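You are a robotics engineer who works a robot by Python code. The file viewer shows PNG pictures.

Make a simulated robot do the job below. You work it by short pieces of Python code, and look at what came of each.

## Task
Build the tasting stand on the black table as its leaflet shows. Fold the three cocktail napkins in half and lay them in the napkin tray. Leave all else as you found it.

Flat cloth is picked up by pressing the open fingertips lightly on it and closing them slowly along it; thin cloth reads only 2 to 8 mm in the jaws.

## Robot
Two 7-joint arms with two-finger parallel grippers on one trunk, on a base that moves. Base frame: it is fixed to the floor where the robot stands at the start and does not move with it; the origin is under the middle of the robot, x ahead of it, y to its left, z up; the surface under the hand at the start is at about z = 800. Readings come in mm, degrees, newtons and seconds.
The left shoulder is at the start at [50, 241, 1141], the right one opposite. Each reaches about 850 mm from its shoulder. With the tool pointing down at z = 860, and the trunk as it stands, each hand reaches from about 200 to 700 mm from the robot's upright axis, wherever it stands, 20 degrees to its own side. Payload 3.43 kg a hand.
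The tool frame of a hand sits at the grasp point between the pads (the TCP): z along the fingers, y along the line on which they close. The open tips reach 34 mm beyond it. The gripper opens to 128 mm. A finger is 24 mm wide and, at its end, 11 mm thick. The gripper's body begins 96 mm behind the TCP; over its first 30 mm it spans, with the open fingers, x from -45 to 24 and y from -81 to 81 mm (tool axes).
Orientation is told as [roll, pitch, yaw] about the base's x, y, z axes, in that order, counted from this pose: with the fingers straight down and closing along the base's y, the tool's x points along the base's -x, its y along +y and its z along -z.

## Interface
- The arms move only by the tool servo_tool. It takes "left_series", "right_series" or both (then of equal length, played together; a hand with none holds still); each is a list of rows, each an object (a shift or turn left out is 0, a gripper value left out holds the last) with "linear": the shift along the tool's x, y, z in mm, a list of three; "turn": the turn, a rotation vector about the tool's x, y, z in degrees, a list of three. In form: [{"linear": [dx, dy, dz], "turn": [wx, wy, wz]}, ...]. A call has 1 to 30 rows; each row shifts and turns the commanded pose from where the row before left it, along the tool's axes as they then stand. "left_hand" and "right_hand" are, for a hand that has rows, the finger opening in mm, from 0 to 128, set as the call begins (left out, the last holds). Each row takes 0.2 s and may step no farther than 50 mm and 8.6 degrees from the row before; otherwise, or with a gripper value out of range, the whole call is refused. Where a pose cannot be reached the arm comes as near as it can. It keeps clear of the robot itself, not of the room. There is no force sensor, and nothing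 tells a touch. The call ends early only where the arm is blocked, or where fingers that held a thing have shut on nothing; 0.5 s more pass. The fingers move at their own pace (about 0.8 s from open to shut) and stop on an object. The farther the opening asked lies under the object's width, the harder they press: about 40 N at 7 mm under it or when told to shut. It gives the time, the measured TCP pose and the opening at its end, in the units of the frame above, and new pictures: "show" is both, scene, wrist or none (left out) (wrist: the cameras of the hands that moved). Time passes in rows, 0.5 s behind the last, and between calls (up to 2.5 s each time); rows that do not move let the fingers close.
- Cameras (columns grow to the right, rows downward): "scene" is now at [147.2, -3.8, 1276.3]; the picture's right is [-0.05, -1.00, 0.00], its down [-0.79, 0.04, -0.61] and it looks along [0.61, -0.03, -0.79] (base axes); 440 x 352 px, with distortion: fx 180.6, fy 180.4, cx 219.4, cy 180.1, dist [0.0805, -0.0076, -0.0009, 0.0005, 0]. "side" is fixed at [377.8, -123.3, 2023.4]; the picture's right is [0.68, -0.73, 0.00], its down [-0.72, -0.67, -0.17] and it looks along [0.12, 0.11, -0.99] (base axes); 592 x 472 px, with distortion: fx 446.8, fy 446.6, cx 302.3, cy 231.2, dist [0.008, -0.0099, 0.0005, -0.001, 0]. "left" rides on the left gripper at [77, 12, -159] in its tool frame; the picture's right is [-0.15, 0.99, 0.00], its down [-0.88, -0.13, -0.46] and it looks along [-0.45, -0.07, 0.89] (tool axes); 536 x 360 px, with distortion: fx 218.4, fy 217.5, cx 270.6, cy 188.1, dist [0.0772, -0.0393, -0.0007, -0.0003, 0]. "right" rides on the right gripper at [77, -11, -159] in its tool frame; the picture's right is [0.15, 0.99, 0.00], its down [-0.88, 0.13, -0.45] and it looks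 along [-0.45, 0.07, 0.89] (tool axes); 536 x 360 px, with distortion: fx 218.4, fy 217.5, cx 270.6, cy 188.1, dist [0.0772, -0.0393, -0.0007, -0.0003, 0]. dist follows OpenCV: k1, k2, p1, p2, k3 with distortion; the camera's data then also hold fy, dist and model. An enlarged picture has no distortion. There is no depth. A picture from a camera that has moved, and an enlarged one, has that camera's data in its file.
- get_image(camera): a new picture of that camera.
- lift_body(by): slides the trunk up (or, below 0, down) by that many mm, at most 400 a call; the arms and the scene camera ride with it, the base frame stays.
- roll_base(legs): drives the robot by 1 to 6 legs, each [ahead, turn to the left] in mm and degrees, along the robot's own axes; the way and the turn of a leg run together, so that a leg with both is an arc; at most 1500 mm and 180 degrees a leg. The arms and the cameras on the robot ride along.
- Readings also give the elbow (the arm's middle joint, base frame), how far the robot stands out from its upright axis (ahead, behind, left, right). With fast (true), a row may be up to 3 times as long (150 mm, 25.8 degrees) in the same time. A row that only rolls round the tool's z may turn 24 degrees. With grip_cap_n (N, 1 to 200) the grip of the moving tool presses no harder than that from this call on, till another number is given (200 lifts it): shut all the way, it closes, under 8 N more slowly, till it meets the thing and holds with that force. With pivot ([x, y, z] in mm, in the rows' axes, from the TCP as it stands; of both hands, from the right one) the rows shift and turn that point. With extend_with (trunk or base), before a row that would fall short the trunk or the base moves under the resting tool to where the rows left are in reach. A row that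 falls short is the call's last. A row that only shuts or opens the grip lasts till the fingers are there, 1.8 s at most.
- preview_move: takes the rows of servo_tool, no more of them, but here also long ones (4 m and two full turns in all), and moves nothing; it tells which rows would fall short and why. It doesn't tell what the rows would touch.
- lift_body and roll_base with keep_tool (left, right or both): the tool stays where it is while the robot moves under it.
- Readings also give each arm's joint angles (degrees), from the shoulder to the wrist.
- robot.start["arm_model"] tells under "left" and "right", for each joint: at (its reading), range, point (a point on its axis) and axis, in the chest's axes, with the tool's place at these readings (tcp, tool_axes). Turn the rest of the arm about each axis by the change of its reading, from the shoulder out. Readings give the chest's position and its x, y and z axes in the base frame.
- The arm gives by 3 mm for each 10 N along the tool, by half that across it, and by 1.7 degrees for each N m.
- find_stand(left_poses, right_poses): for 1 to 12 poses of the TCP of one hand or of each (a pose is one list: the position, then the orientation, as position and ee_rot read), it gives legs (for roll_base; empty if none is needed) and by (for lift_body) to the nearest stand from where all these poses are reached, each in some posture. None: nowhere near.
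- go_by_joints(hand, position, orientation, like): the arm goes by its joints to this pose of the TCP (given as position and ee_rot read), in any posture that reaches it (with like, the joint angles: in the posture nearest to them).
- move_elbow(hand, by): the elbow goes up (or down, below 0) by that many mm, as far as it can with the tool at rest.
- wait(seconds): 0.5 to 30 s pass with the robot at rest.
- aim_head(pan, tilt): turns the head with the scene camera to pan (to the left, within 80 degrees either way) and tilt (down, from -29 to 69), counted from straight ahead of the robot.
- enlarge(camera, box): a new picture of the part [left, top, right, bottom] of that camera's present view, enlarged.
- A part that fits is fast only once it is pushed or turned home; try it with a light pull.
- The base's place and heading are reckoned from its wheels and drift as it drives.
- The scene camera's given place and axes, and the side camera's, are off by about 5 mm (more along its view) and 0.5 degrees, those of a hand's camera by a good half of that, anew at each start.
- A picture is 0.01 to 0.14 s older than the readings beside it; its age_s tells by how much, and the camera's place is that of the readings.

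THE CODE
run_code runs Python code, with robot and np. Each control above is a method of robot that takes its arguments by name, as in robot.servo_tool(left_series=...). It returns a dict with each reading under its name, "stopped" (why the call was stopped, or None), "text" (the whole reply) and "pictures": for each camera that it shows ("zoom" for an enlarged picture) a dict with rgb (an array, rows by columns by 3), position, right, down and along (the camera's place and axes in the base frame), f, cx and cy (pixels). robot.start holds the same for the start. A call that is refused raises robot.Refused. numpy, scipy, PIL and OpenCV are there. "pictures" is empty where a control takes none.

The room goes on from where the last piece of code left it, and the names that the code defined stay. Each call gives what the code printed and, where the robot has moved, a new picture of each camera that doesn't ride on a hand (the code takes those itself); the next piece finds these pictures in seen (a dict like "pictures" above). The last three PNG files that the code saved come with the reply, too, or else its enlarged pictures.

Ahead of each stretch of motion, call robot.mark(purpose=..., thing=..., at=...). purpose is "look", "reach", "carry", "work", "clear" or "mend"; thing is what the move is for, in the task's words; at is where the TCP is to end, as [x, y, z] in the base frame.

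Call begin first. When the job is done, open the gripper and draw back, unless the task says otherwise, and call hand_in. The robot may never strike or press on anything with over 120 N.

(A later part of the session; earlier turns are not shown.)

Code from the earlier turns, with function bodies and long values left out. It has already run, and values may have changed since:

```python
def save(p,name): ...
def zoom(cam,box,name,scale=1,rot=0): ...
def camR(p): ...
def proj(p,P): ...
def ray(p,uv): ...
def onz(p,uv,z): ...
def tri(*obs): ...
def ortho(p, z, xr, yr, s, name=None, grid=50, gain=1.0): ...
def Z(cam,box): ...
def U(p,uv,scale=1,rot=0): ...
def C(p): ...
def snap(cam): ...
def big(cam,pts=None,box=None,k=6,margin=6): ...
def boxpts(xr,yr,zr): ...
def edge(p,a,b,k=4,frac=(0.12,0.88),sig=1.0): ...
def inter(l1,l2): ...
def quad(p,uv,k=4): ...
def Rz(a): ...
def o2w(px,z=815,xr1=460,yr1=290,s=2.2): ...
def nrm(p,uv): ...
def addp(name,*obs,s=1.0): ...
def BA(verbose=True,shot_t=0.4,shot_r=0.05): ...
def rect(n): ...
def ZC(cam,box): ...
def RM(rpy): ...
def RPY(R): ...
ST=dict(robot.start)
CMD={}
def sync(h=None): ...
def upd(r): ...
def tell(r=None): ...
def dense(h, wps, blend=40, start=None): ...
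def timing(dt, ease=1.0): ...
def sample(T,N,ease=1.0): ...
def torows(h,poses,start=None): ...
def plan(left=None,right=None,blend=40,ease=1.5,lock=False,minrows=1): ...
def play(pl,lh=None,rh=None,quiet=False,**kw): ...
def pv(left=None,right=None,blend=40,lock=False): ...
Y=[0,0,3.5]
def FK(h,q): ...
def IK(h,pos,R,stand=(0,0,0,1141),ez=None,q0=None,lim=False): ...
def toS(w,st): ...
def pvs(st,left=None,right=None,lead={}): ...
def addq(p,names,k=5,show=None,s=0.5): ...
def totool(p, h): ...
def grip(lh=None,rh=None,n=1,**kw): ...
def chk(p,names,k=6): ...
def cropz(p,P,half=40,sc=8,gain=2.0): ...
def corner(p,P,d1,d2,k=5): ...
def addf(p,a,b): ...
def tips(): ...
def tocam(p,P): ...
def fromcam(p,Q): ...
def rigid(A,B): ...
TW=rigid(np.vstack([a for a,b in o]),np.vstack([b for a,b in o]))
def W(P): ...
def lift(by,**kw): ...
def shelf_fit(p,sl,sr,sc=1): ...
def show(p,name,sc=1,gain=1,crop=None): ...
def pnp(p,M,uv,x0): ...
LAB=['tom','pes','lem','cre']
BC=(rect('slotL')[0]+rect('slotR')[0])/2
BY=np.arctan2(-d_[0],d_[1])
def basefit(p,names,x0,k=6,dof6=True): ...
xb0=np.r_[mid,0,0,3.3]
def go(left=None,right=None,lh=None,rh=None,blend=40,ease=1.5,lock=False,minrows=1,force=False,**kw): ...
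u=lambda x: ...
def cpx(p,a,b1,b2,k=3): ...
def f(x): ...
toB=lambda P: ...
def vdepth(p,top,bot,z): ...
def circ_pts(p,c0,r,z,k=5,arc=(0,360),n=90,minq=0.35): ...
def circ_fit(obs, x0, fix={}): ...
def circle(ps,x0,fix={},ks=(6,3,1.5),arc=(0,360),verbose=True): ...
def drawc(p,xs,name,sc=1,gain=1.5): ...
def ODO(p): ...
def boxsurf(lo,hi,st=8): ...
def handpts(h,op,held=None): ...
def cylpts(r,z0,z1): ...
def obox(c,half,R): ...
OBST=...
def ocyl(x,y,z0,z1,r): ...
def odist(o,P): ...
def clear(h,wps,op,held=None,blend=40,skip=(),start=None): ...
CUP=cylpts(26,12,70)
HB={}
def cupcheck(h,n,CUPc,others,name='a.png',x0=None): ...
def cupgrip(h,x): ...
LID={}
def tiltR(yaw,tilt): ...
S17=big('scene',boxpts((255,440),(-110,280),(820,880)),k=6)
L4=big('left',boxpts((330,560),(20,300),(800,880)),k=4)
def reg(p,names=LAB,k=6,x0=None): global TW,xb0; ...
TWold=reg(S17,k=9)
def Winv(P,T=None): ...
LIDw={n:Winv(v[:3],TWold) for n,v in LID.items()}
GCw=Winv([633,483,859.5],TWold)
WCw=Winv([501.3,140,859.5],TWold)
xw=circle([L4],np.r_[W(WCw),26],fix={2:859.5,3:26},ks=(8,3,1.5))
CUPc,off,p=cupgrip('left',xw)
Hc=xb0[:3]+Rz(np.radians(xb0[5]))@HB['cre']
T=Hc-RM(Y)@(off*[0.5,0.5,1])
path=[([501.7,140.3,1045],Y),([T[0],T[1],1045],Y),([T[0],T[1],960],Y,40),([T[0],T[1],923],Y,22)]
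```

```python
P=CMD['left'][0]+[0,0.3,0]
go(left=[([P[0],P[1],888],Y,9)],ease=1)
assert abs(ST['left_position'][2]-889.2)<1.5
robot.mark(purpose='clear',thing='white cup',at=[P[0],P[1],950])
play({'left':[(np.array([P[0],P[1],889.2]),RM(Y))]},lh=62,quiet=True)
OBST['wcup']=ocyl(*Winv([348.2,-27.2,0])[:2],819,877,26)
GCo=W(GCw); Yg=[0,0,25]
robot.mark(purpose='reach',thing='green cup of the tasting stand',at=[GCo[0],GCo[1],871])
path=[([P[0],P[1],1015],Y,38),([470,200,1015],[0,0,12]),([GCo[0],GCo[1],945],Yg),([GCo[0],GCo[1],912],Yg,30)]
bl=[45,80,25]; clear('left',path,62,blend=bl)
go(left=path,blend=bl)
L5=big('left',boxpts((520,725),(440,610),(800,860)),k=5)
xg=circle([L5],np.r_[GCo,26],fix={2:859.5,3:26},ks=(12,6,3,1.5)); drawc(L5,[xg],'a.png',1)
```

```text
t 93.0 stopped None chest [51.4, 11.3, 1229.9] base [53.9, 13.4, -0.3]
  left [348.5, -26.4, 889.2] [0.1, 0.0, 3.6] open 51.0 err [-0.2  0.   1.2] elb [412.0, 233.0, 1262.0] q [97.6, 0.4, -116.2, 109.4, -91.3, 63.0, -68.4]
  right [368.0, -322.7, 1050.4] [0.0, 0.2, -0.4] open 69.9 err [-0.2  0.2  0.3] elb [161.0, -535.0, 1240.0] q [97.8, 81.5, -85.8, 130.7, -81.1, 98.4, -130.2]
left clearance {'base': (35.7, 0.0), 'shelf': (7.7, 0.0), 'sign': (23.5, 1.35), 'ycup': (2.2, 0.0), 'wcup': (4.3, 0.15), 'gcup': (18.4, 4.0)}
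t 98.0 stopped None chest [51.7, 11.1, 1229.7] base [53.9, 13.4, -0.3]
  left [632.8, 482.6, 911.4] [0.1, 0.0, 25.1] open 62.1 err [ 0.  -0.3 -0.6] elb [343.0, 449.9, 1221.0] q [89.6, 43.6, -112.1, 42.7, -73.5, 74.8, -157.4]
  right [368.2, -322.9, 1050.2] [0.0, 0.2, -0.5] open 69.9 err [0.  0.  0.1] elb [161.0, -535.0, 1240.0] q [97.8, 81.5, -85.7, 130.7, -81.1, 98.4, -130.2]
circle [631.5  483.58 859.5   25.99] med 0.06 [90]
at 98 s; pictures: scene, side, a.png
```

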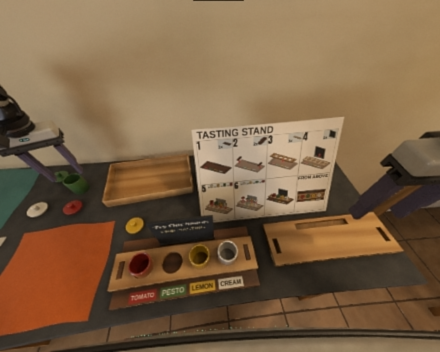

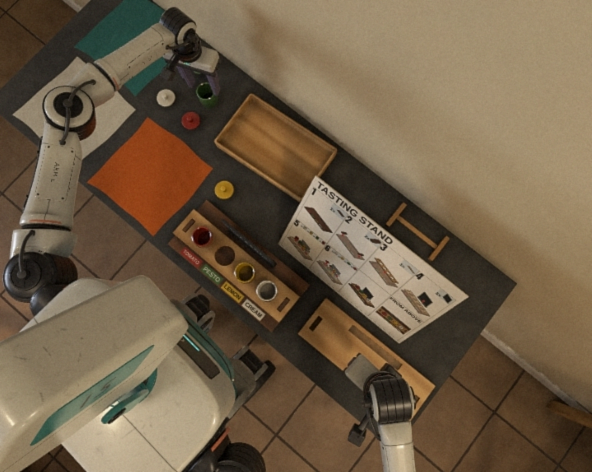

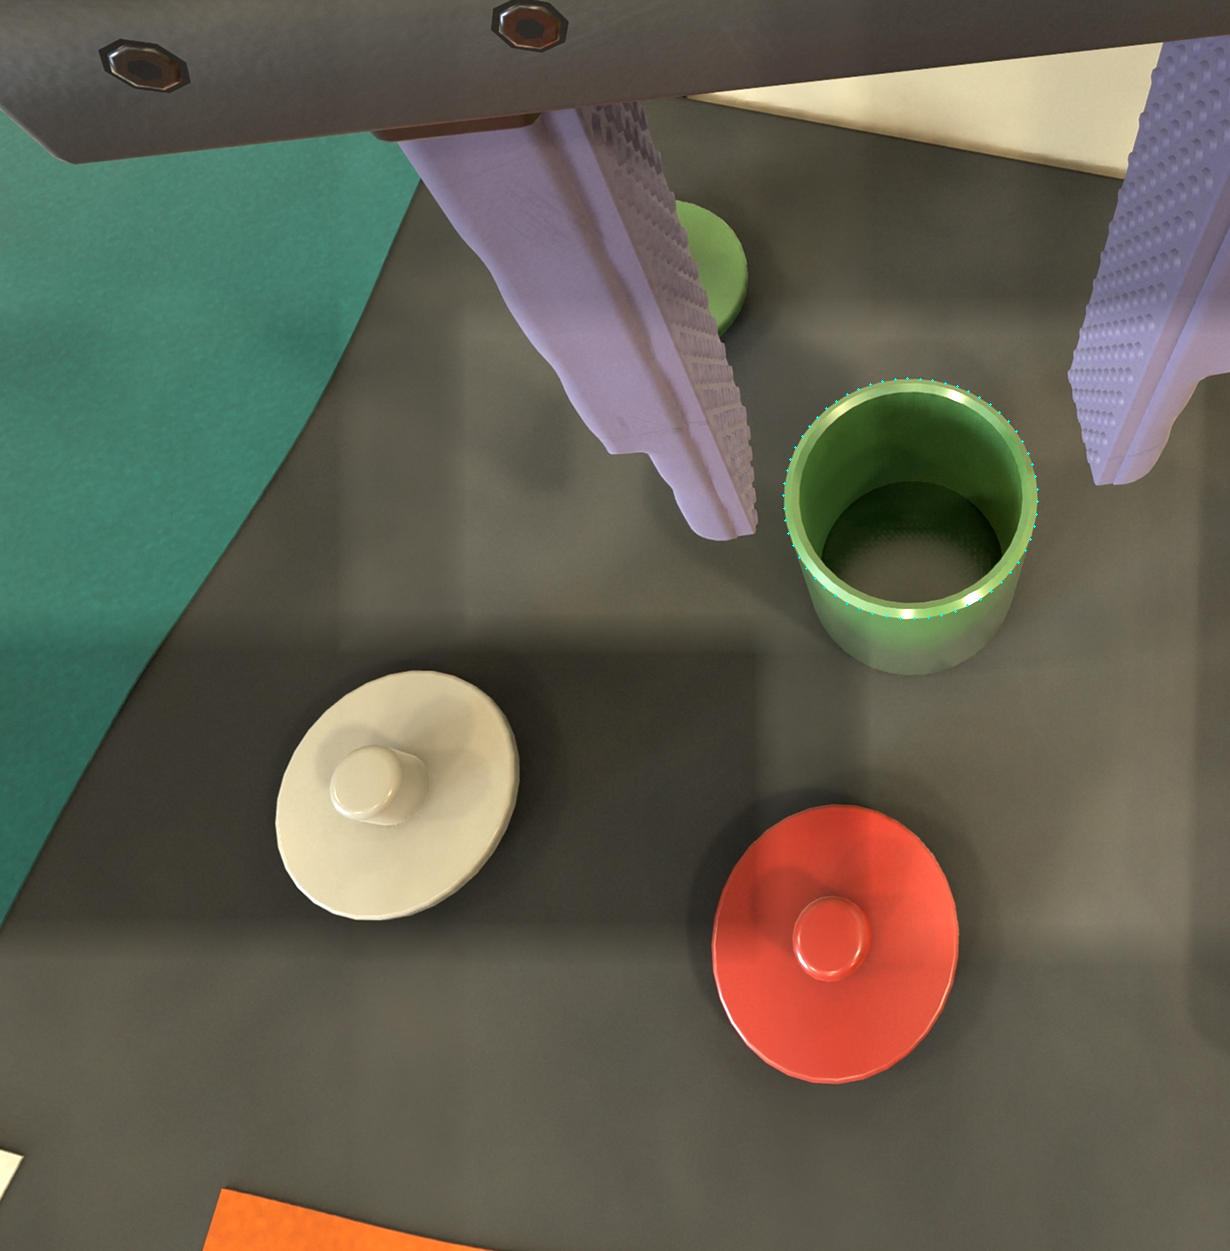

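```python
LIDo={n:W(v) for n,v in LIDw.items()}
for n in 'wr': x=circle([L5],np.r_[LIDo[n][:2],814.5,26],fix={2:814.5},ks=(10,4,1.5)); print(n,LIDo[n]); LIDo[n]=x[:3]
go(left=[([631.4,484.2,871.8],Yg,20)],quiet=True)
grip(lh=40)
assert 49<ST['left_opening']<53
CUPc,off,p=cupgrip('left',xg)
xbL=np.array([341.21,82.86,819.17,0,0,3.37]); Hc=xbL[:3]+Rz(np.radians(3.37))@HB['pes']; T=Hc-RM(Y)@off; print(Hc,T)
robot.mark(purpose='carry',thing='green cup of the tasting stand',at=[T[0],T[1],889])
path=[([628,481,935],Yg,35),([375,270,966],[0,0,8]),([T[0]+3,T[1]+25,966],Y),([T[0],T[1],960],Y,30),([T[0],T[1],923],Y,18)]
bl=[35,60,12,10]
clear('left',path+[([T[0],T[1],889],Y)],52,CUP,blend=bl+[0],skip=['gcup','table','shelf','base'])
go(left=path,blend=bl)
d=cupcheck('left','pes',CUPc,['tom','pes','lem'])
```

```text
circle [549.51 576.57 814.5   25.91] med 0.12 [89]
w [550.28 574.81 815.59]
circle [549.44 475.68 814.5   25.55] med 0.05 [90]
r [550.63 472.95 814.95]
t 100.0 stopped None chest [51.6, 11.1, 1229.7] base [53.9, 13.4, -0.3]
  left [631.2, 483.7, 871.5] [0.1, -0.1, 25.1] open 50.7 err [-0.2 -0.5 -0.3] elb [347.0, 442.0, 1199.0] q [84.3, 41.8, -111.2, 39.0, -72.8, 71.1, -159.3]
  right [368.1, -322.9, 1050.2] [0.0, 0.2, -0.4] open 69.9 err [-0.1  0.   0.1] elb [161.0, -535.0, 1240.0] q [97.8, 81.5, -85.7, 130.7, -81.1, 98.4, -130.2]
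circle [631.04 483.54 859.5   26.  ] med 0.00 [90]
cup in tool [ 0.17 -0.09 12.  ]
[339.2  120.28 847.17] [339.37 120.38 859.17]
left clearance {'sign': (22.7, 2.45), 'tray': (37.2, 1.35), 'ycup': (4.7, 6.0), 'rcup': (4.0, 6.0)}
t 103.7 stopped None chest [51.6, 11.2, 1228.7] base [53.9, 13.4, -0.3]
  left [339.1, 119.7, 922.9] [-0.1, 0.2, 3.8] open 50.7 err [-0.3 -0.7 -0.1] elb [375.0, 399.0, 1265.1] q [99.4, 32.2, -115.2, 133.2, -98.0, 69.8, -75.0]
  right [368.2, -322.8, 1050.3] [0.0, 0.2, -0.4] open 69.9 err [0.  0.1 0.2] elb [161.0, -535.0, 1239.0] q [97.9, 81.5, -85.6, 130.7, -80.9, 98.6, -130.2]
base 4dof [340.77  83.04 819.41   3.37] rms 0.15
slip [0.15 0.03 0.  ] cup bottom [339.11 119.07 853.38] hole [338.76 120.46 847.41] hole-cup [-0.35  1.39 -5.97]
at 104 s; pictures: scene, side, a.png
```

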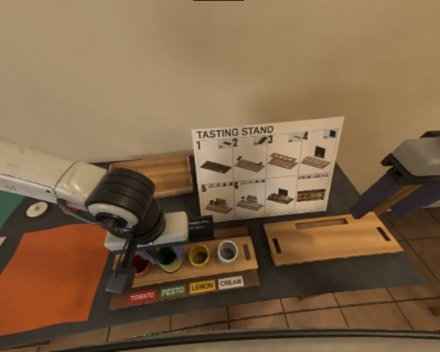

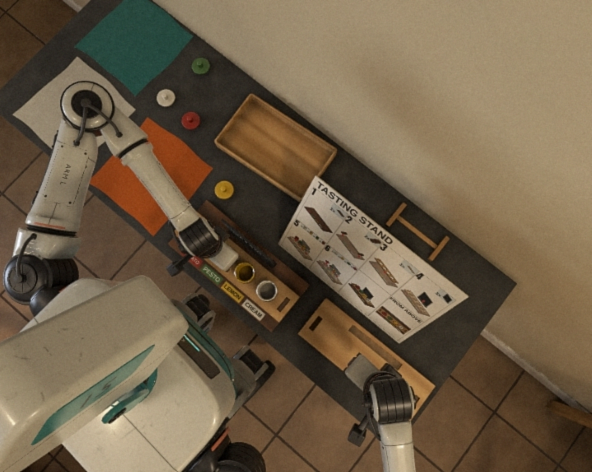

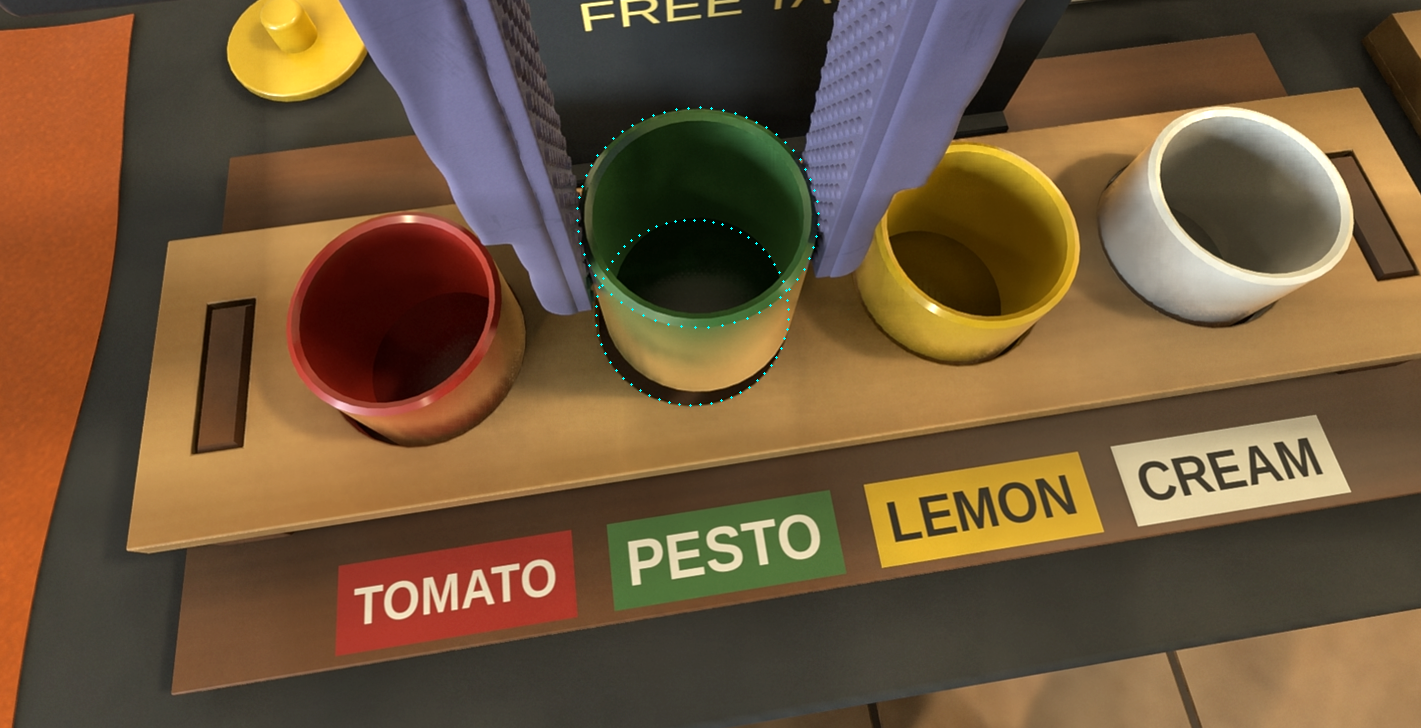

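```python
P=CMD['left'][0]+[-0.3,1.2,0]
go(left=[([P[0],P[1],920],Y,4),([P[0],P[1],888],Y,9)],blend=0,ease=1)
assert abs(ST['left_position'][2]-889.2)<1.5
robot.mark(purpose='clear',thing='green cup',at=[P[0],P[1],940])
play({'left':[(np.array([P[0],P[1],889.2]),RM(Y))]},lh=59,quiet=True)
OBST['gcup']=ocyl(*Winv([339,120.4,0])[:2],819,877,26)
Ly=np.array([468.9,258.8,814.5])
robot.mark(purpose='reach',thing='yellow lid of the tasting stand',at=[Ly[0],Ly[1],851.5])
path=[([P[0],P[1],940],Y,30),([362,250,935],Y),([Ly[0],Ly[1],915],Y),([Ly[0],Ly[1],878],Y,25)]
bl=[20,40,30]; clear('left',path,59,blend=bl)
go(left=path,blend=bl)
def lidlook(x,name='a.png'):
    p=big('left',boxpts((x[0]-32,x[0]+32),(x[1]-32,x[1]+32),(810,832)),k=5)
    c=circle([p],np.r_[x[:2],814.5,26],fix={2:814.5,3:25.9},ks=(12,6,3,1.5)); drawc(p,[c],name,1.5,1.3); return c
cy=lidlook(Ly)
S18=big('scene',boxpts((255,440),(-110,280),(820,880)),k=6); xs_=basefit(S18,LAB,xb0,dof6=False); Rb=Rz(np.radians(xs_[3])); CB={}; cs=[]
for n in LAB:
    H=Rb@HB[n]+xs_[:3]; x=circle([S18],[H[0],H[1],877.5,26],fix={2:xs_[2]+57.7,3:26},ks=(3,1.5),verbose=False); CB[n]=(x[:3]-xs_[:3])@Rb; cs.append(x); print(n,CB[n],CB[n]-HB[n])
drawc(S18,cs,'b.png',1.2)
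```

```text
t 105.1 stopped None chest [51.3, 11.1, 1228.8] base [53.9, 13.4, -0.3]
  left [338.9, 121.4, 889.6] [0.1, 0.0, 3.7] open 50.7 err [-0.2 -0.2  1.6] elb [379.0, 395.0, 1243.0] q [94.9, 31.3, -118.5, 131.2, -104.4, 68.0, -74.0]
  right [367.9, -322.8, 1050.4] [0.0, 0.2, -0.4] open 69.9 err [-0.3  0.1  0.3] elb [161.0, -535.0, 1239.0] q [97.9, 81.5, -85.7, 130.7, -80.9, 98.6, -130.2]
left clearance {'base': (35.7, 0.0), 'shelf': (7.7, 0.0), 'sign': (26.9, 1.85), 'ycup': (2.9, 0.0), 'rcup': (2.2, 0.0), 'gcup': (2.3, 0.0)}
t 108.4 stopped None chest [51.5, 11.2, 1227.4] base [53.9, 13.4, -0.3]
  left [468.2, 258.7, 877.6] [0.1, 0.1, 3.2] open 58.5 err [-0.7 -0.1 -0.4] elb [315.0, 479.0, 1247.0] q [98.4, 50.8, -122.5, 110.1, -94.0, 63.9, -117.4]
  right [368.1, -322.8, 1050.3] [0.0, 0.2, -0.4] open 69.9 err [-0.1  0.1  0.2] elb [161.0, -535.0, 1238.0] q [98.1, 81.5, -85.5, 130.6, -80.7, 98.8, -130.2]
circle [467.1  259.94 814.5   25.89] med 0.09 [90]
base 4dof [341.84  83.08 819.72   3.38] rms 0.04
tom [  0.56 110.77  57.7 ] [ 0.4  -0.59 29.7 ]
pes [ 0.83 37.8  57.7 ] [ 0.63  0.32 29.7 ]
lem [ -0.21 -36.32  57.7 ] [-0.51  0.09 29.7 ]
cre [   1.02 -110.33   57.7 ] [ 0.55 -0.07 29.7 ]
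at 108 s; pictures: scene, side, a.png, b.png
```

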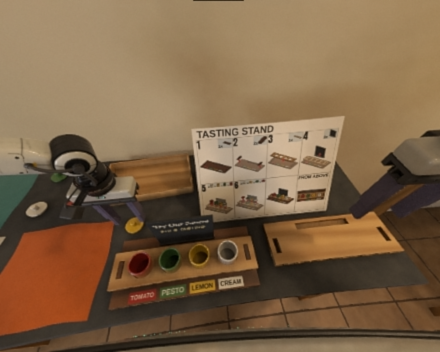

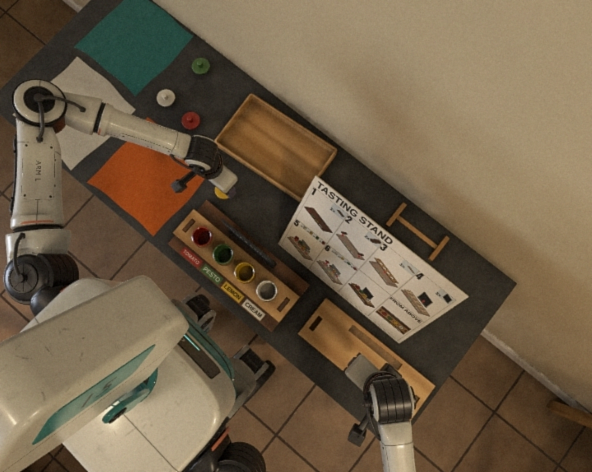

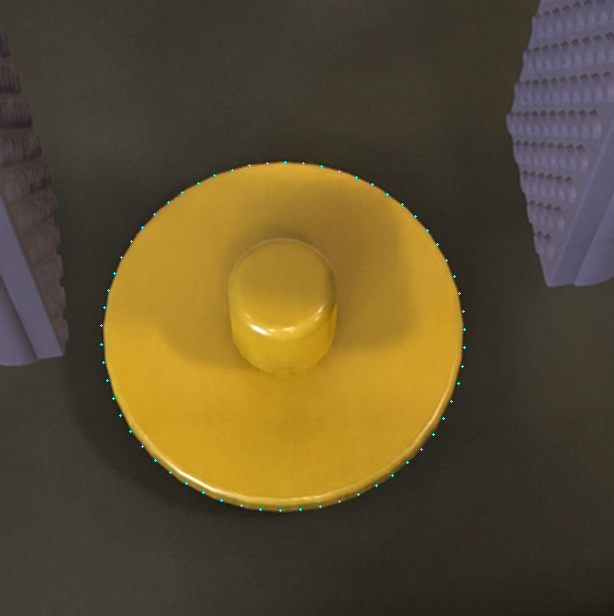

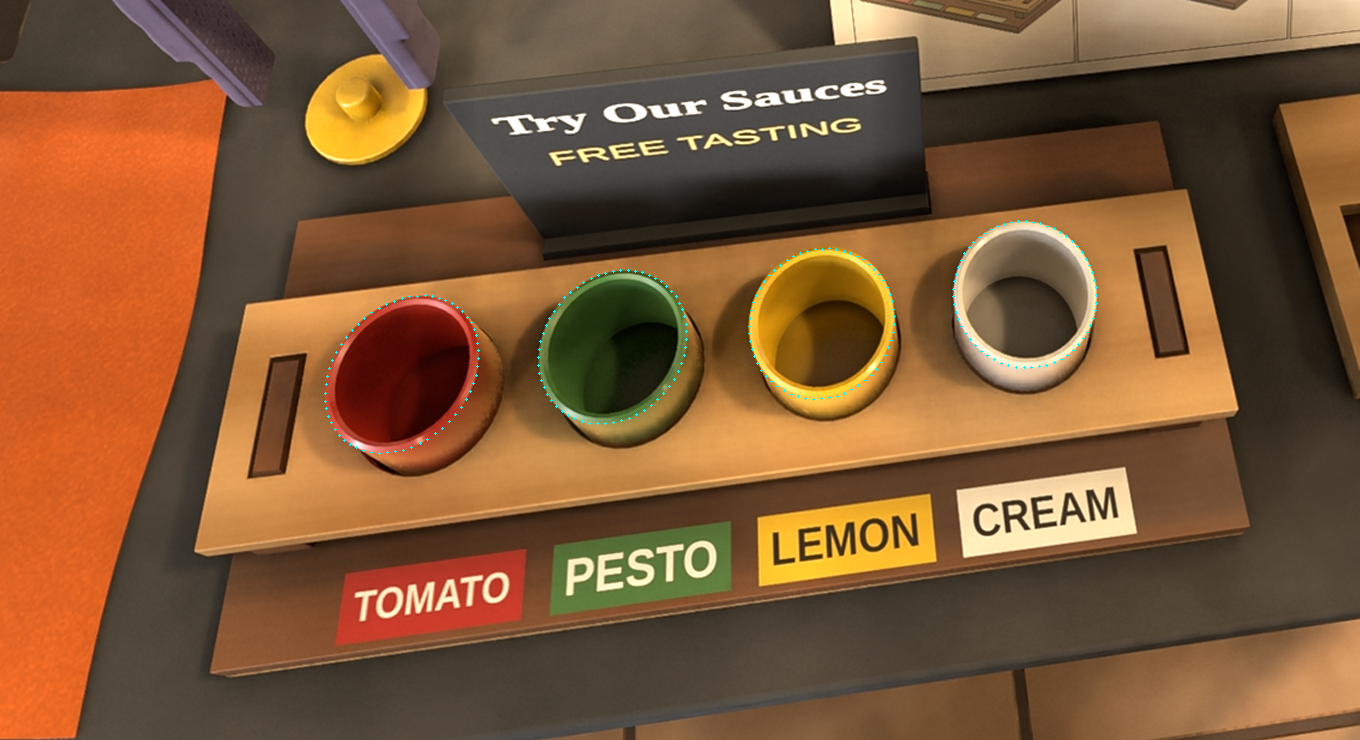

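```python
def lidfit(x,z=814,name='a.png',ks=(12,6,3,1.5),arc=100):
    p=big('left',boxpts((x[0]-32,x[0]+32),(x[1]-32,x[1]+32),(z-4,z+18)),k=5)
    v=np.array(x[:2])-C(p)['position'][:2]; a=np.degrees(np.arctan2(v[1],v[0]))
    c=circle([p],np.r_[x[:2],z,26],fix={2:z,3:25.9},ks=ks,arc=(a-arc,a+arc)); drawc(p,[c],name,1.5,1.3); return c,p
cy,_=lidfit(cy)
e=np.array(ST['left_position'])-CMD['left'][0]
go(left=[([cy[0]+0.3,cy[1]+0.5,851.5],Y,18)],lh=32,quiet=True)
grip(lh=0)
Lg=big('left',boxpts((cy[0]-32,cy[0]+32),(cy[1]-32,cy[1]+32),(810,832)),k=5)
c=circle([Lg],cy,fix={2:814,3:25.9},ks=(3,1.5),arc=(120,240)); drawc(Lg,[cy,c],'b.png',1.5,1.3)
```

```text
circle [467.3 259.9 814.   25.9] med 0.06 [90]
t 110.1 stopped None chest [51.6, 11.2, 1227.4] base [53.9, 13.4, -0.3]
  left [467.4, 260.2, 850.9] [0.1, 0.1, 3.7] open 13.5 err [-0.2 -0.2 -0.6] elb [319.0, 475.0, 1235.0] q [94.9, 49.7, -123.3, 108.2, -96.7, 61.1, -116.4]
  right [368.1, -322.8, 1050.3] [0.0, 0.2, -0.4] open 69.9 err [-0.1  0.1  0.2] elb [161.0, -535.0, 1238.0] q [98.1, 81.5, -85.5, 130.6, -80.7, 98.8, -130.2]
circle [467.45 260.05 814.    25.9 ] med 0.07 [90]
at 110 s; pictures: scene, side, a.png, b.png
```

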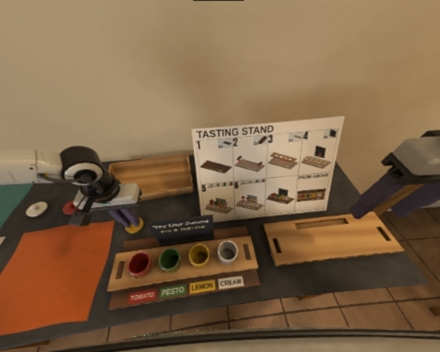

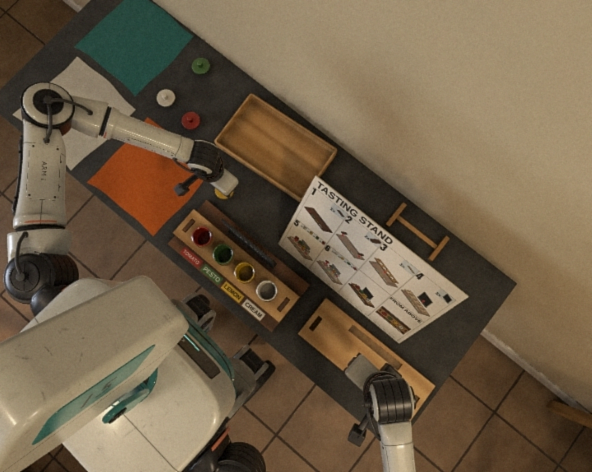

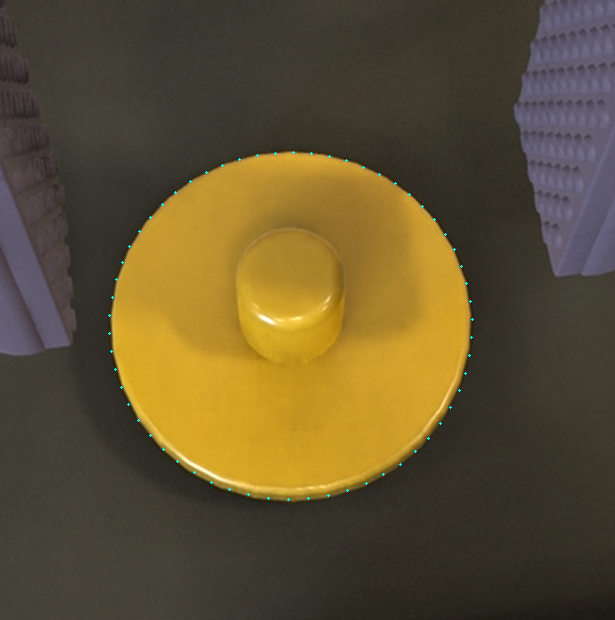

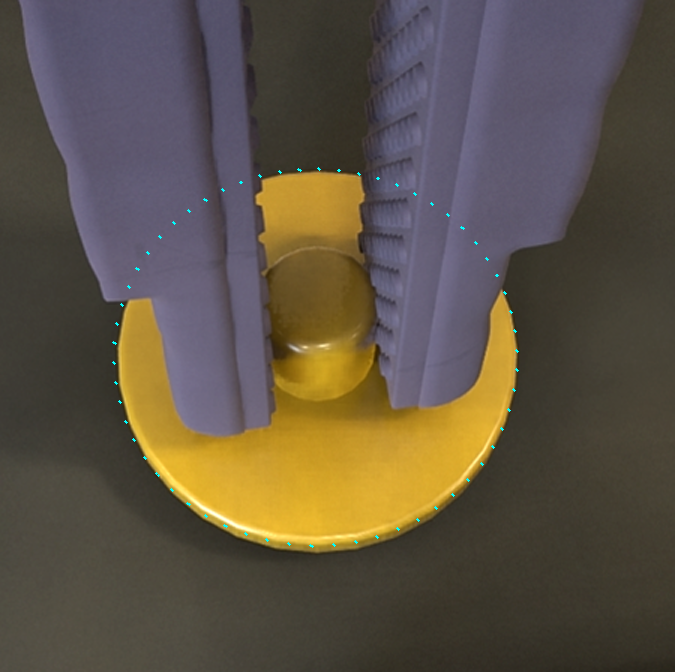

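```python
LIDP=cylpts(26,37,49)
def lidpose(p,c): return tocam(p,[c[:3],c[:3]-[0,0,12]])
LIDc=lidpose(Lg,(cy+c)/2)
xbL=np.array([340.9,83.0,819.3,0,0,3.37])
def cupc(n,x=xbL): return x[:3]+Rz(np.radians(x[-1]))@CB[n]
T=cupc('lem')+[0,0.3,0]
robot.mark(purpose='carry',thing='yellow lid of the tasting stand',at=[T[0],T[1],918])
path=[([466,260,900],Y,35),([365,245,948],Y),([345,130,948],Y),([T[0],T[1],946],Y,35),([T[0],T[1],930],Y,14)]
bl=[30,40,40,12]; clear('left',path,14,LIDP,blend=bl,skip=['table'])
go(left=path,blend=bl)
def lidcheck(n,LIDc,labs,name='a.png'):
    P=np.array(ST['left_position'])
    p=big('left',boxpts((P[0]-80,P[0]+40),(P[1]-120,P[1]+120),(820,P[2]-30)),k=4)
    Lw=fromcam(p,LIDc); x=basefit(p,labs,xbL,dof6=False); H=cupc(n,x)
    print('plug bottom',Lw[1],'cup',H,'cup-lid',H-Lw[1]); drawc(p,[np.r_[Lw[0],25.9],np.r_[H,26]],name,1,1.3); return H-Lw[1]
d=lidcheck('lem',LIDc,['pes','lem','cre'])
```

```text
left clearance {'base': (24.4, 0.35), 'shelf': (31.6, 1.5), 'sign': (21.0, 2.6), 'ycup': (4.0, 5.0), 'rcup': (18.3, 2.0), 'wcup': (22.8, 5.0), 'gcup': (20.5, 3.75)}
t 112.7 stopped None chest [51.6, 11.1, 1229.8] base [53.9, 13.4, -0.3]
  left [342.5, 46.5, 929.4] [0.1, 0.1, 3.7] open 13.5 err [-0.3 -0.5 -0.6] elb [404.0, 321.0, 1270.0] q [99.1, 16.9, -111.3, 124.0, -93.0, 69.8, -69.7]
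  right [368.2, -322.8, 1050.3] [0.0, 0.2, -0.4] open 69.9 err [0.  0.1 0.2] elb [161.0, -535.0, 1240.0] q [97.8, 81.5, -85.7, 130.7, -81.1, 98.4, -130.2]
base 4dof [341.1   82.99 819.36   3.37] rms 0.11
plug bottom [342.45  46.37 880.59] cup [343.02  46.72 877.06] cup-lid [ 0.57  0.35 -3.54]
at 113 s; pictures: scene, side, a.png
```

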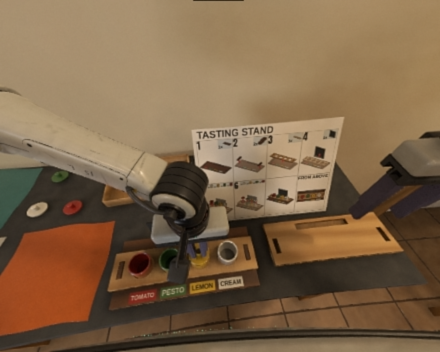

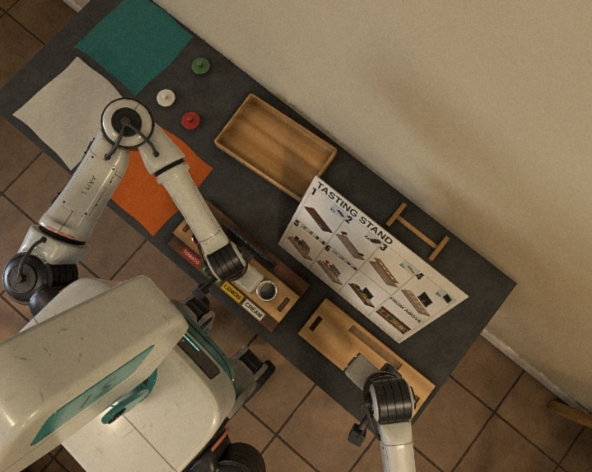

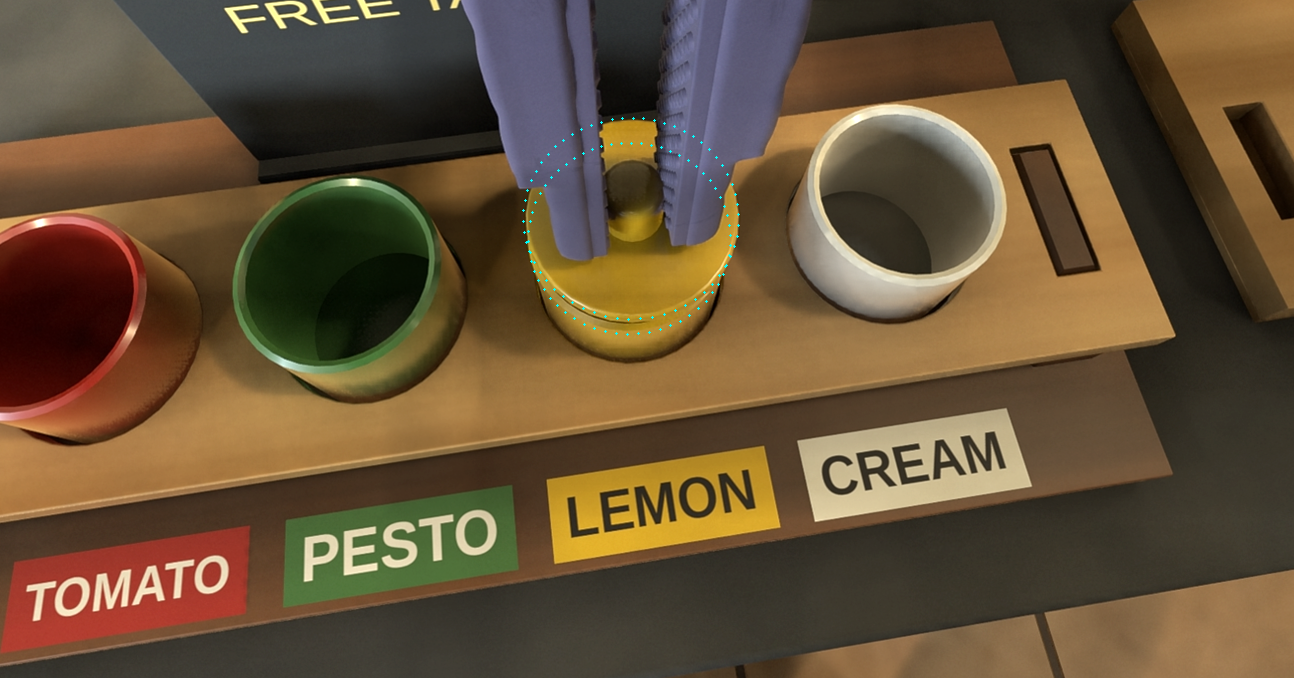

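```python
P=CMD['left'][0]+[0.5,0.2,0]
go(left=[([P[0],P[1],916],Y,5)],ease=0.8)
p=big('right',boxpts((310,380),(10,85),(860,900)),k=6); show(p,'a.png',3,1.5)
p=big('left',boxpts((310,380),(10,85),(860,900)),k=6); show(p,'b.png',1.5,1.5)
```

```text
t 113.7 stopped None chest [50.9, 11.3, 1230.1] base [53.9, 13.4, -0.3]
  left [343.5, 46.7, 919.8] [0.2, 0.1, 3.7] open 13.5 err [ 0.2 -0.5  3.8] elb [405.0, 320.0, 1264.0] q [97.9, 16.6, -112.3, 123.2, -94.5, 69.2, -69.8]
  right [367.6, -322.7, 1050.6] [0.0, 0.2, -0.4] open 69.9 err [-0.6  0.2  0.5] elb [161.0, -535.0, 1240.0] q [97.8, 81.5, -85.8, 130.8, -81.1, 98.4, -130.2]
at 114 s; pictures: scene, side, a.png, b.png
```

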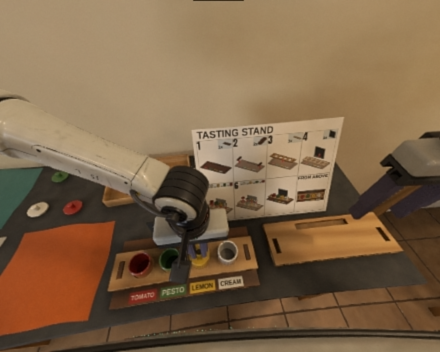

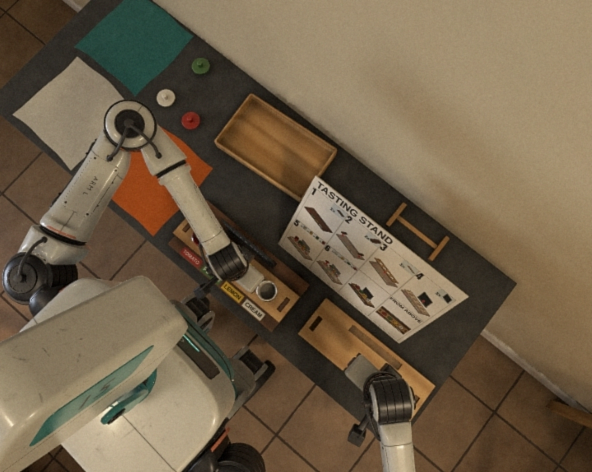

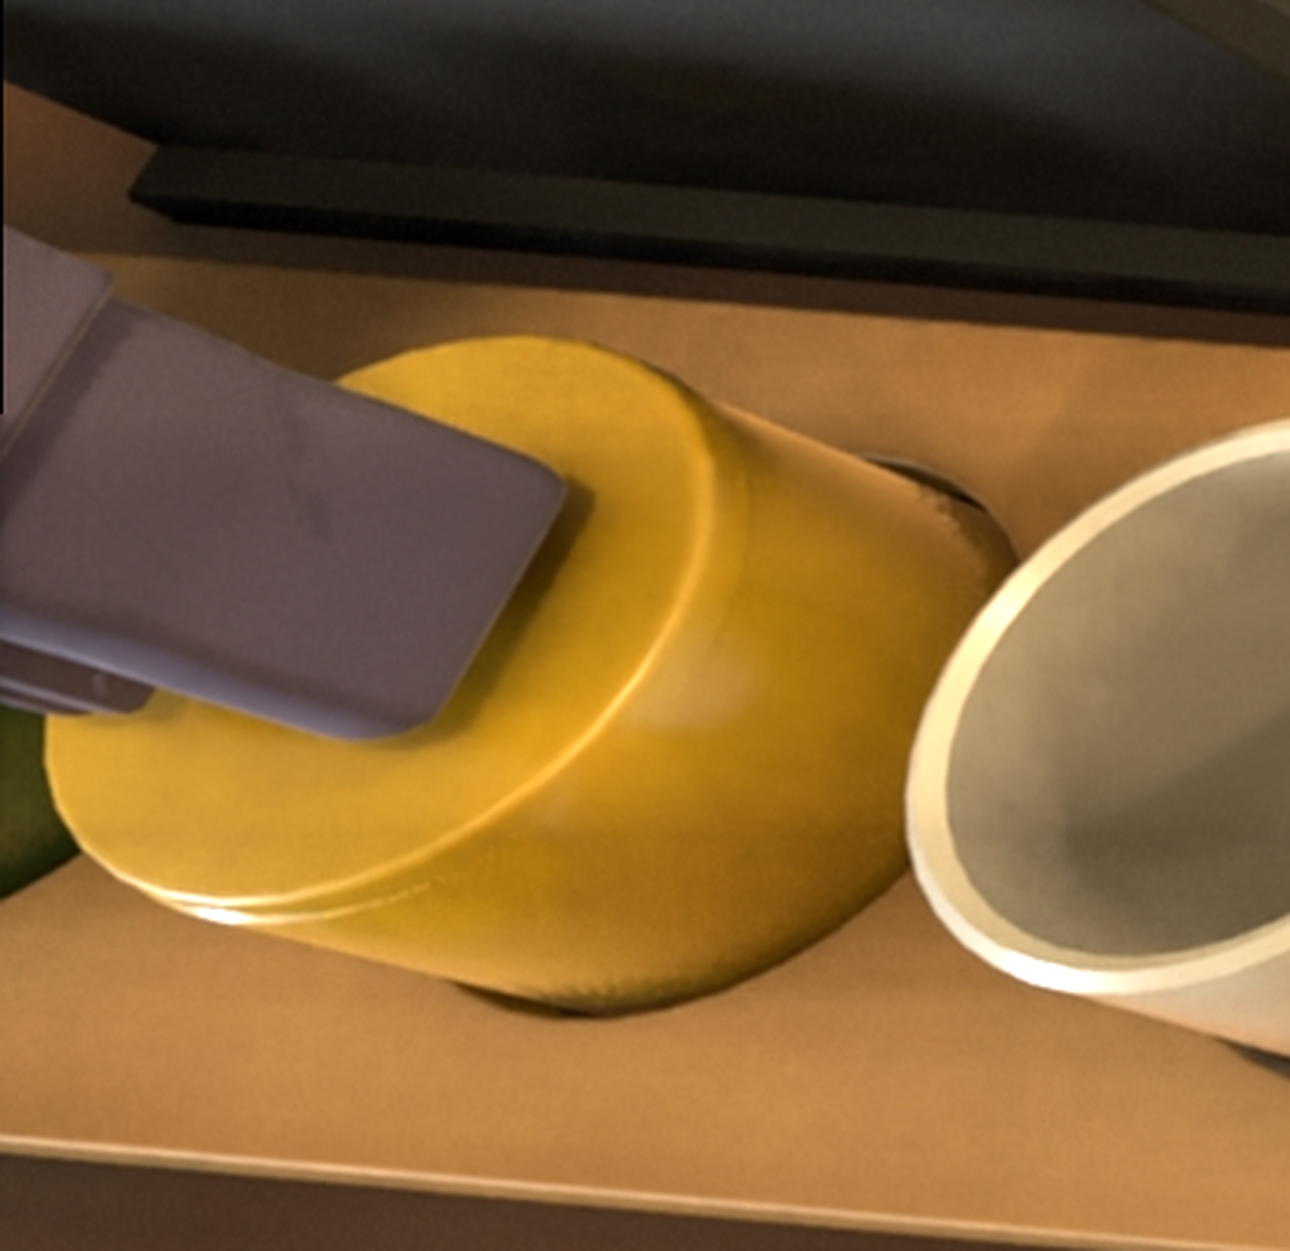

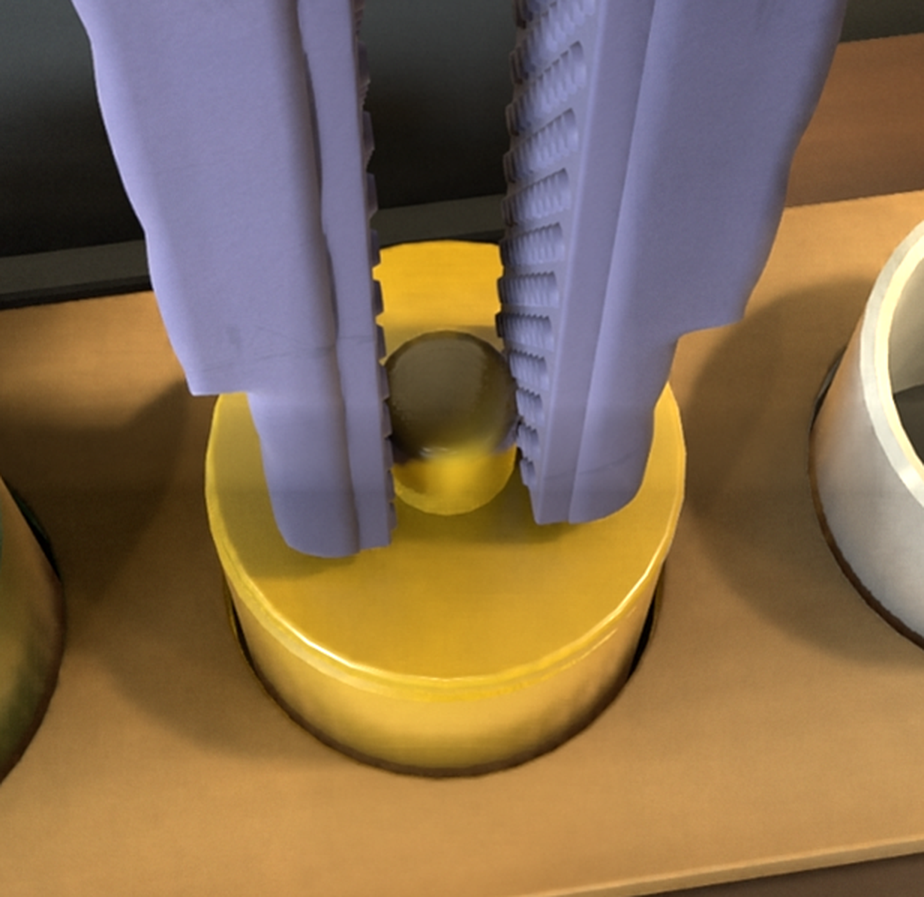

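```python
def lidrelease(thing,R=None):
    P,R=CMD['left']; robot.mark(purpose='clear',thing=thing,at=[P[0],P[1],955])
    play({'left':[(np.array([P[0],P[1],ST['left_position'][2]]),R)]},lh=34,quiet=True); return P
P=lidrelease('yellow lid')
OBST['ycup']=ocyl(*Winv([343,46.7,0])[:2],819,900,26)
Lw=LIDo['w']; Yw=[0,0,35]
robot.mark(purpose='reach',thing='white lid of the tasting stand',at=[Lw[0],Lw[1],851.5])
path=[([P[0],P[1],958],Y,30),([352,215,958],Y),([Lw[0],Lw[1],915],Yw),([Lw[0],Lw[1],876],Yw,25)]
bl=[20,70,30]; clear('left',path,34,blend=bl)
go(left=path,blend=bl)
cw,_=lidfit(Lw)
p=big('left',boxpts((650,730),(530,610),(810,832)),k=5); show(p,'b.png',1.5,1.3); Lgv=p
```

```text
left clearance {'shelf': (38.3, 0.0), 'sign': (27.9, 1.95), 'ycup': (-9.5, 0.1), 'wcup': (21.5, 0.0), 'gcup': (20.3, 0.0)}
t 118.4 stopped None chest [51.6, 11.2, 1229.2] base [53.9, 13.4, -0.3]
  left [549.4, 576.4, 875.9] [-0.1, 0.1, 34.8] open 34.5 err [-0.1 -0.2 -0.1] elb [278.0, 509.0, 1221.0] q [90.6, 59.7, -119.6, 52.9, -71.0, 67.5, -155.4]
  right [368.1, -322.9, 1050.2] [0.0, 0.2, -0.5] open 69.9 err [-0.1  0.   0.1] elb [161.0, -535.0, 1240.0] q [97.8, 81.5, -85.7, 130.7, -81.0, 98.5, -130.2]
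circle [547.63 577.99 814.    25.9 ] med 0.05 [62]
at 118 s; pictures: scene, side, a.png, b.png
```

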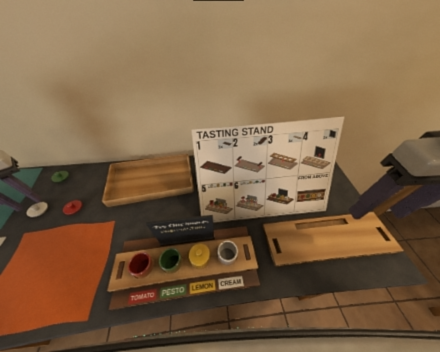

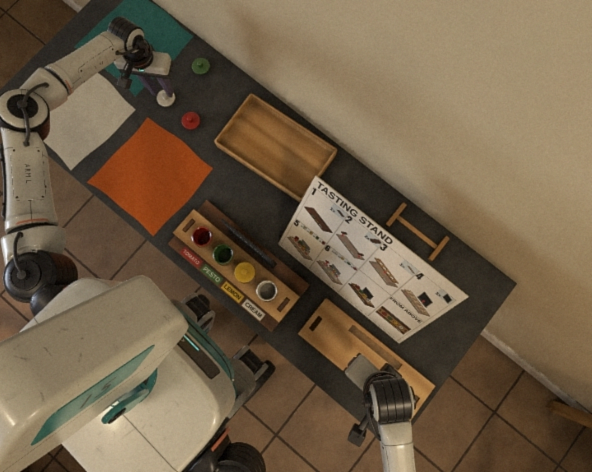

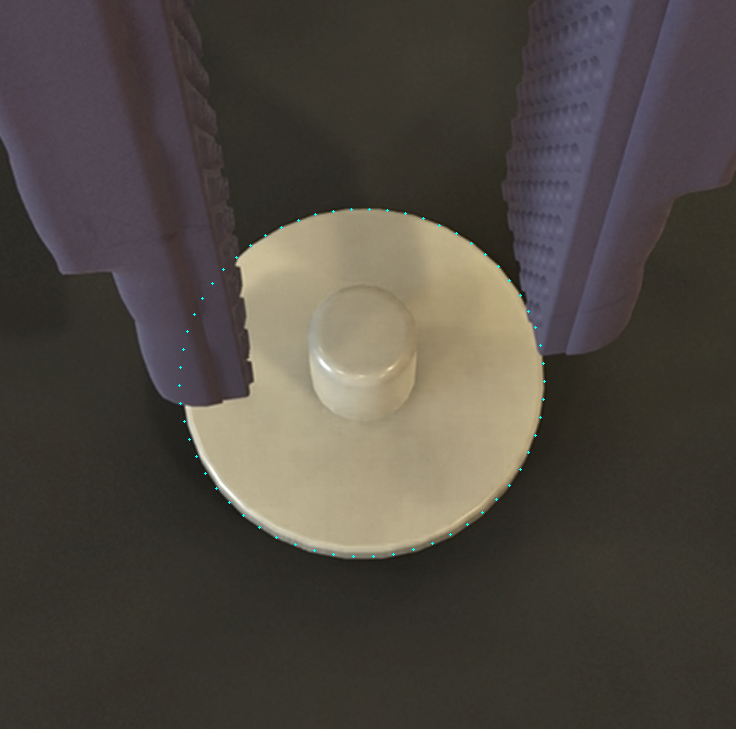

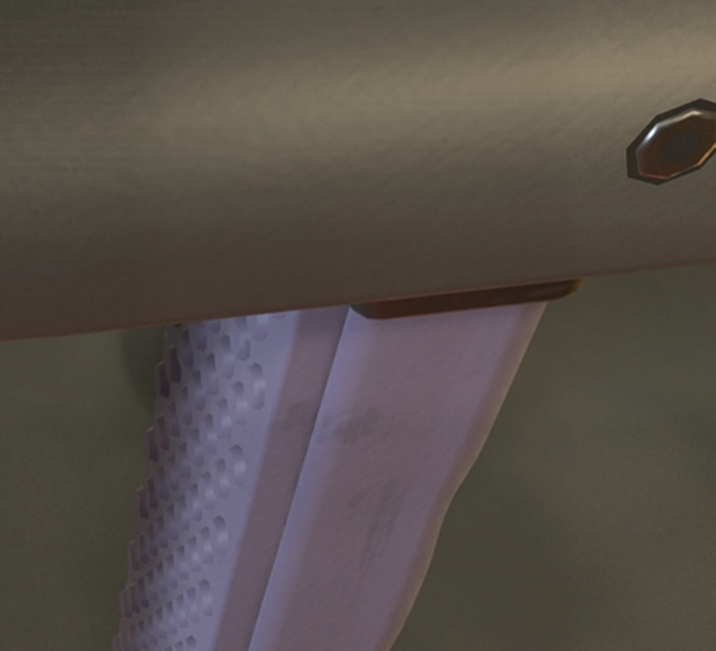

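```python
def lidgrab(c,R,z=851.5):
    e=np.array(ST['left_position'])-CMD['left'][0]; Rm=R if np.ndim(R)==2 else RM(R)
    tgt=np.r_[c[:2],z]+Rm@[0,0.3,0]-e*[0.5,0.5,0]
    go(left=[(tgt,R,18)],quiet=True); grip(lh=0); assert 12<ST['left_opening']<16
    p=big('left',boxpts((c[0]-32,c[0]+32),(c[1]-32,c[1]+32),(810,832)),k=5)
    v=np.array(c[:2])-C(p)['position'][:2]; a=np.degrees(np.arctan2(v[1],v[0]))
    c2=circle([p],c,fix={2:814,3:25.9},ks=(3,1.5),arc=(a+95,a+265)); drawc(p,[c2],'b.png',1.2,1.3)
    G=(np.array(ST['left_position']),RM(ST['left_ee_rot'])); cc=(c+c2)/2; off=G[1].T@(cc[:3]-G[0]); print('lid in tool',off)
    return lidpose(p,cc),off
LIDc,off=lidgrab(cw,Yw)
T=cupc('cre')-RM(Y)@off+[0.4,0.4,0]
robot.mark(purpose='carry',thing='white lid of the tasting stand',at=[T[0],T[1],920])
path=[([546,574,905],Yw,35),([358,245,966],[0,0,8]),([345,100,966],Y),([T[0],T[1],965],Y,40),([T[0],T[1],930],Y,16)]
bl=[35,60,40,22]; clear('left',path,14,LIDP,blend=bl,skip=['table'])
go(left=path,blend=bl)
d=lidcheck('cre',LIDc,['lem','cre'])
```

```text
t 120.1 stopped None chest [51.6, 11.2, 1229.2] base [53.9, 13.4, -0.3]
  left [548.1, 577.9, 851.4] [-0.1, 0.1, 34.8] open 13.5 err [ 0.6 -0.4 -0.1] elb [283.0, 505.0, 1209.0] q [86.6, 58.3, -118.9, 50.3, -69.7, 64.8, -156.8]
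  right [368.1, -322.8, 1050.3] [0.0, 0.2, -0.4] open 69.9 err [-0.1  0.1  0.2] elb [161.0, -535.0, 1240.0] q [97.8, 81.5, -85.7, 130.7, -81.0, 98.5, -130.2]
circle [547.46 577.57 814.    25.9 ] med 0.10 [90]
lid in tool [ 0.45  0.28 37.4 ]
left clearance {'shelf': (33.5, 5.0), 'sign': (21.9, 2.5), 'ycup': (16.2, 3.75), 'rcup': (38.0, 2.0), 'wcup': (4.0, 5.0), 'gcup': (39.8, 3.25)}
t 124.6 stopped None chest [51.7, 11.2, 1231.3] base [53.9, 13.4, -0.3]
  left [349.1, -26.6, 930.3] [-0.1, 0.2, 3.6] open 13.5 err [-0.2  0.3  0.3] elb [412.0, 249.0, 1270.0] q [98.4, 3.5, -109.1, 111.4, -88.6, 69.6, -69.6]
  right [368.3, -322.8, 1050.7] [0.0, 0.2, -0.5] open 69.9 err [0.1 0.1 0.6] elb [161.0, -535.0, 1241.0] q [97.7, 81.6, -85.8, 130.8, -81.3, 98.3, -130.2]
base 4dof [341.33  82.94 819.3    3.35] rms 0.06
plug bottom [348.95 -26.79 880.81] cup [348.79 -27.14 877.  ] cup-lid [-0.16 -0.35 -3.81]
at 125 s; pictures: scene, side, b.png, a.png
```

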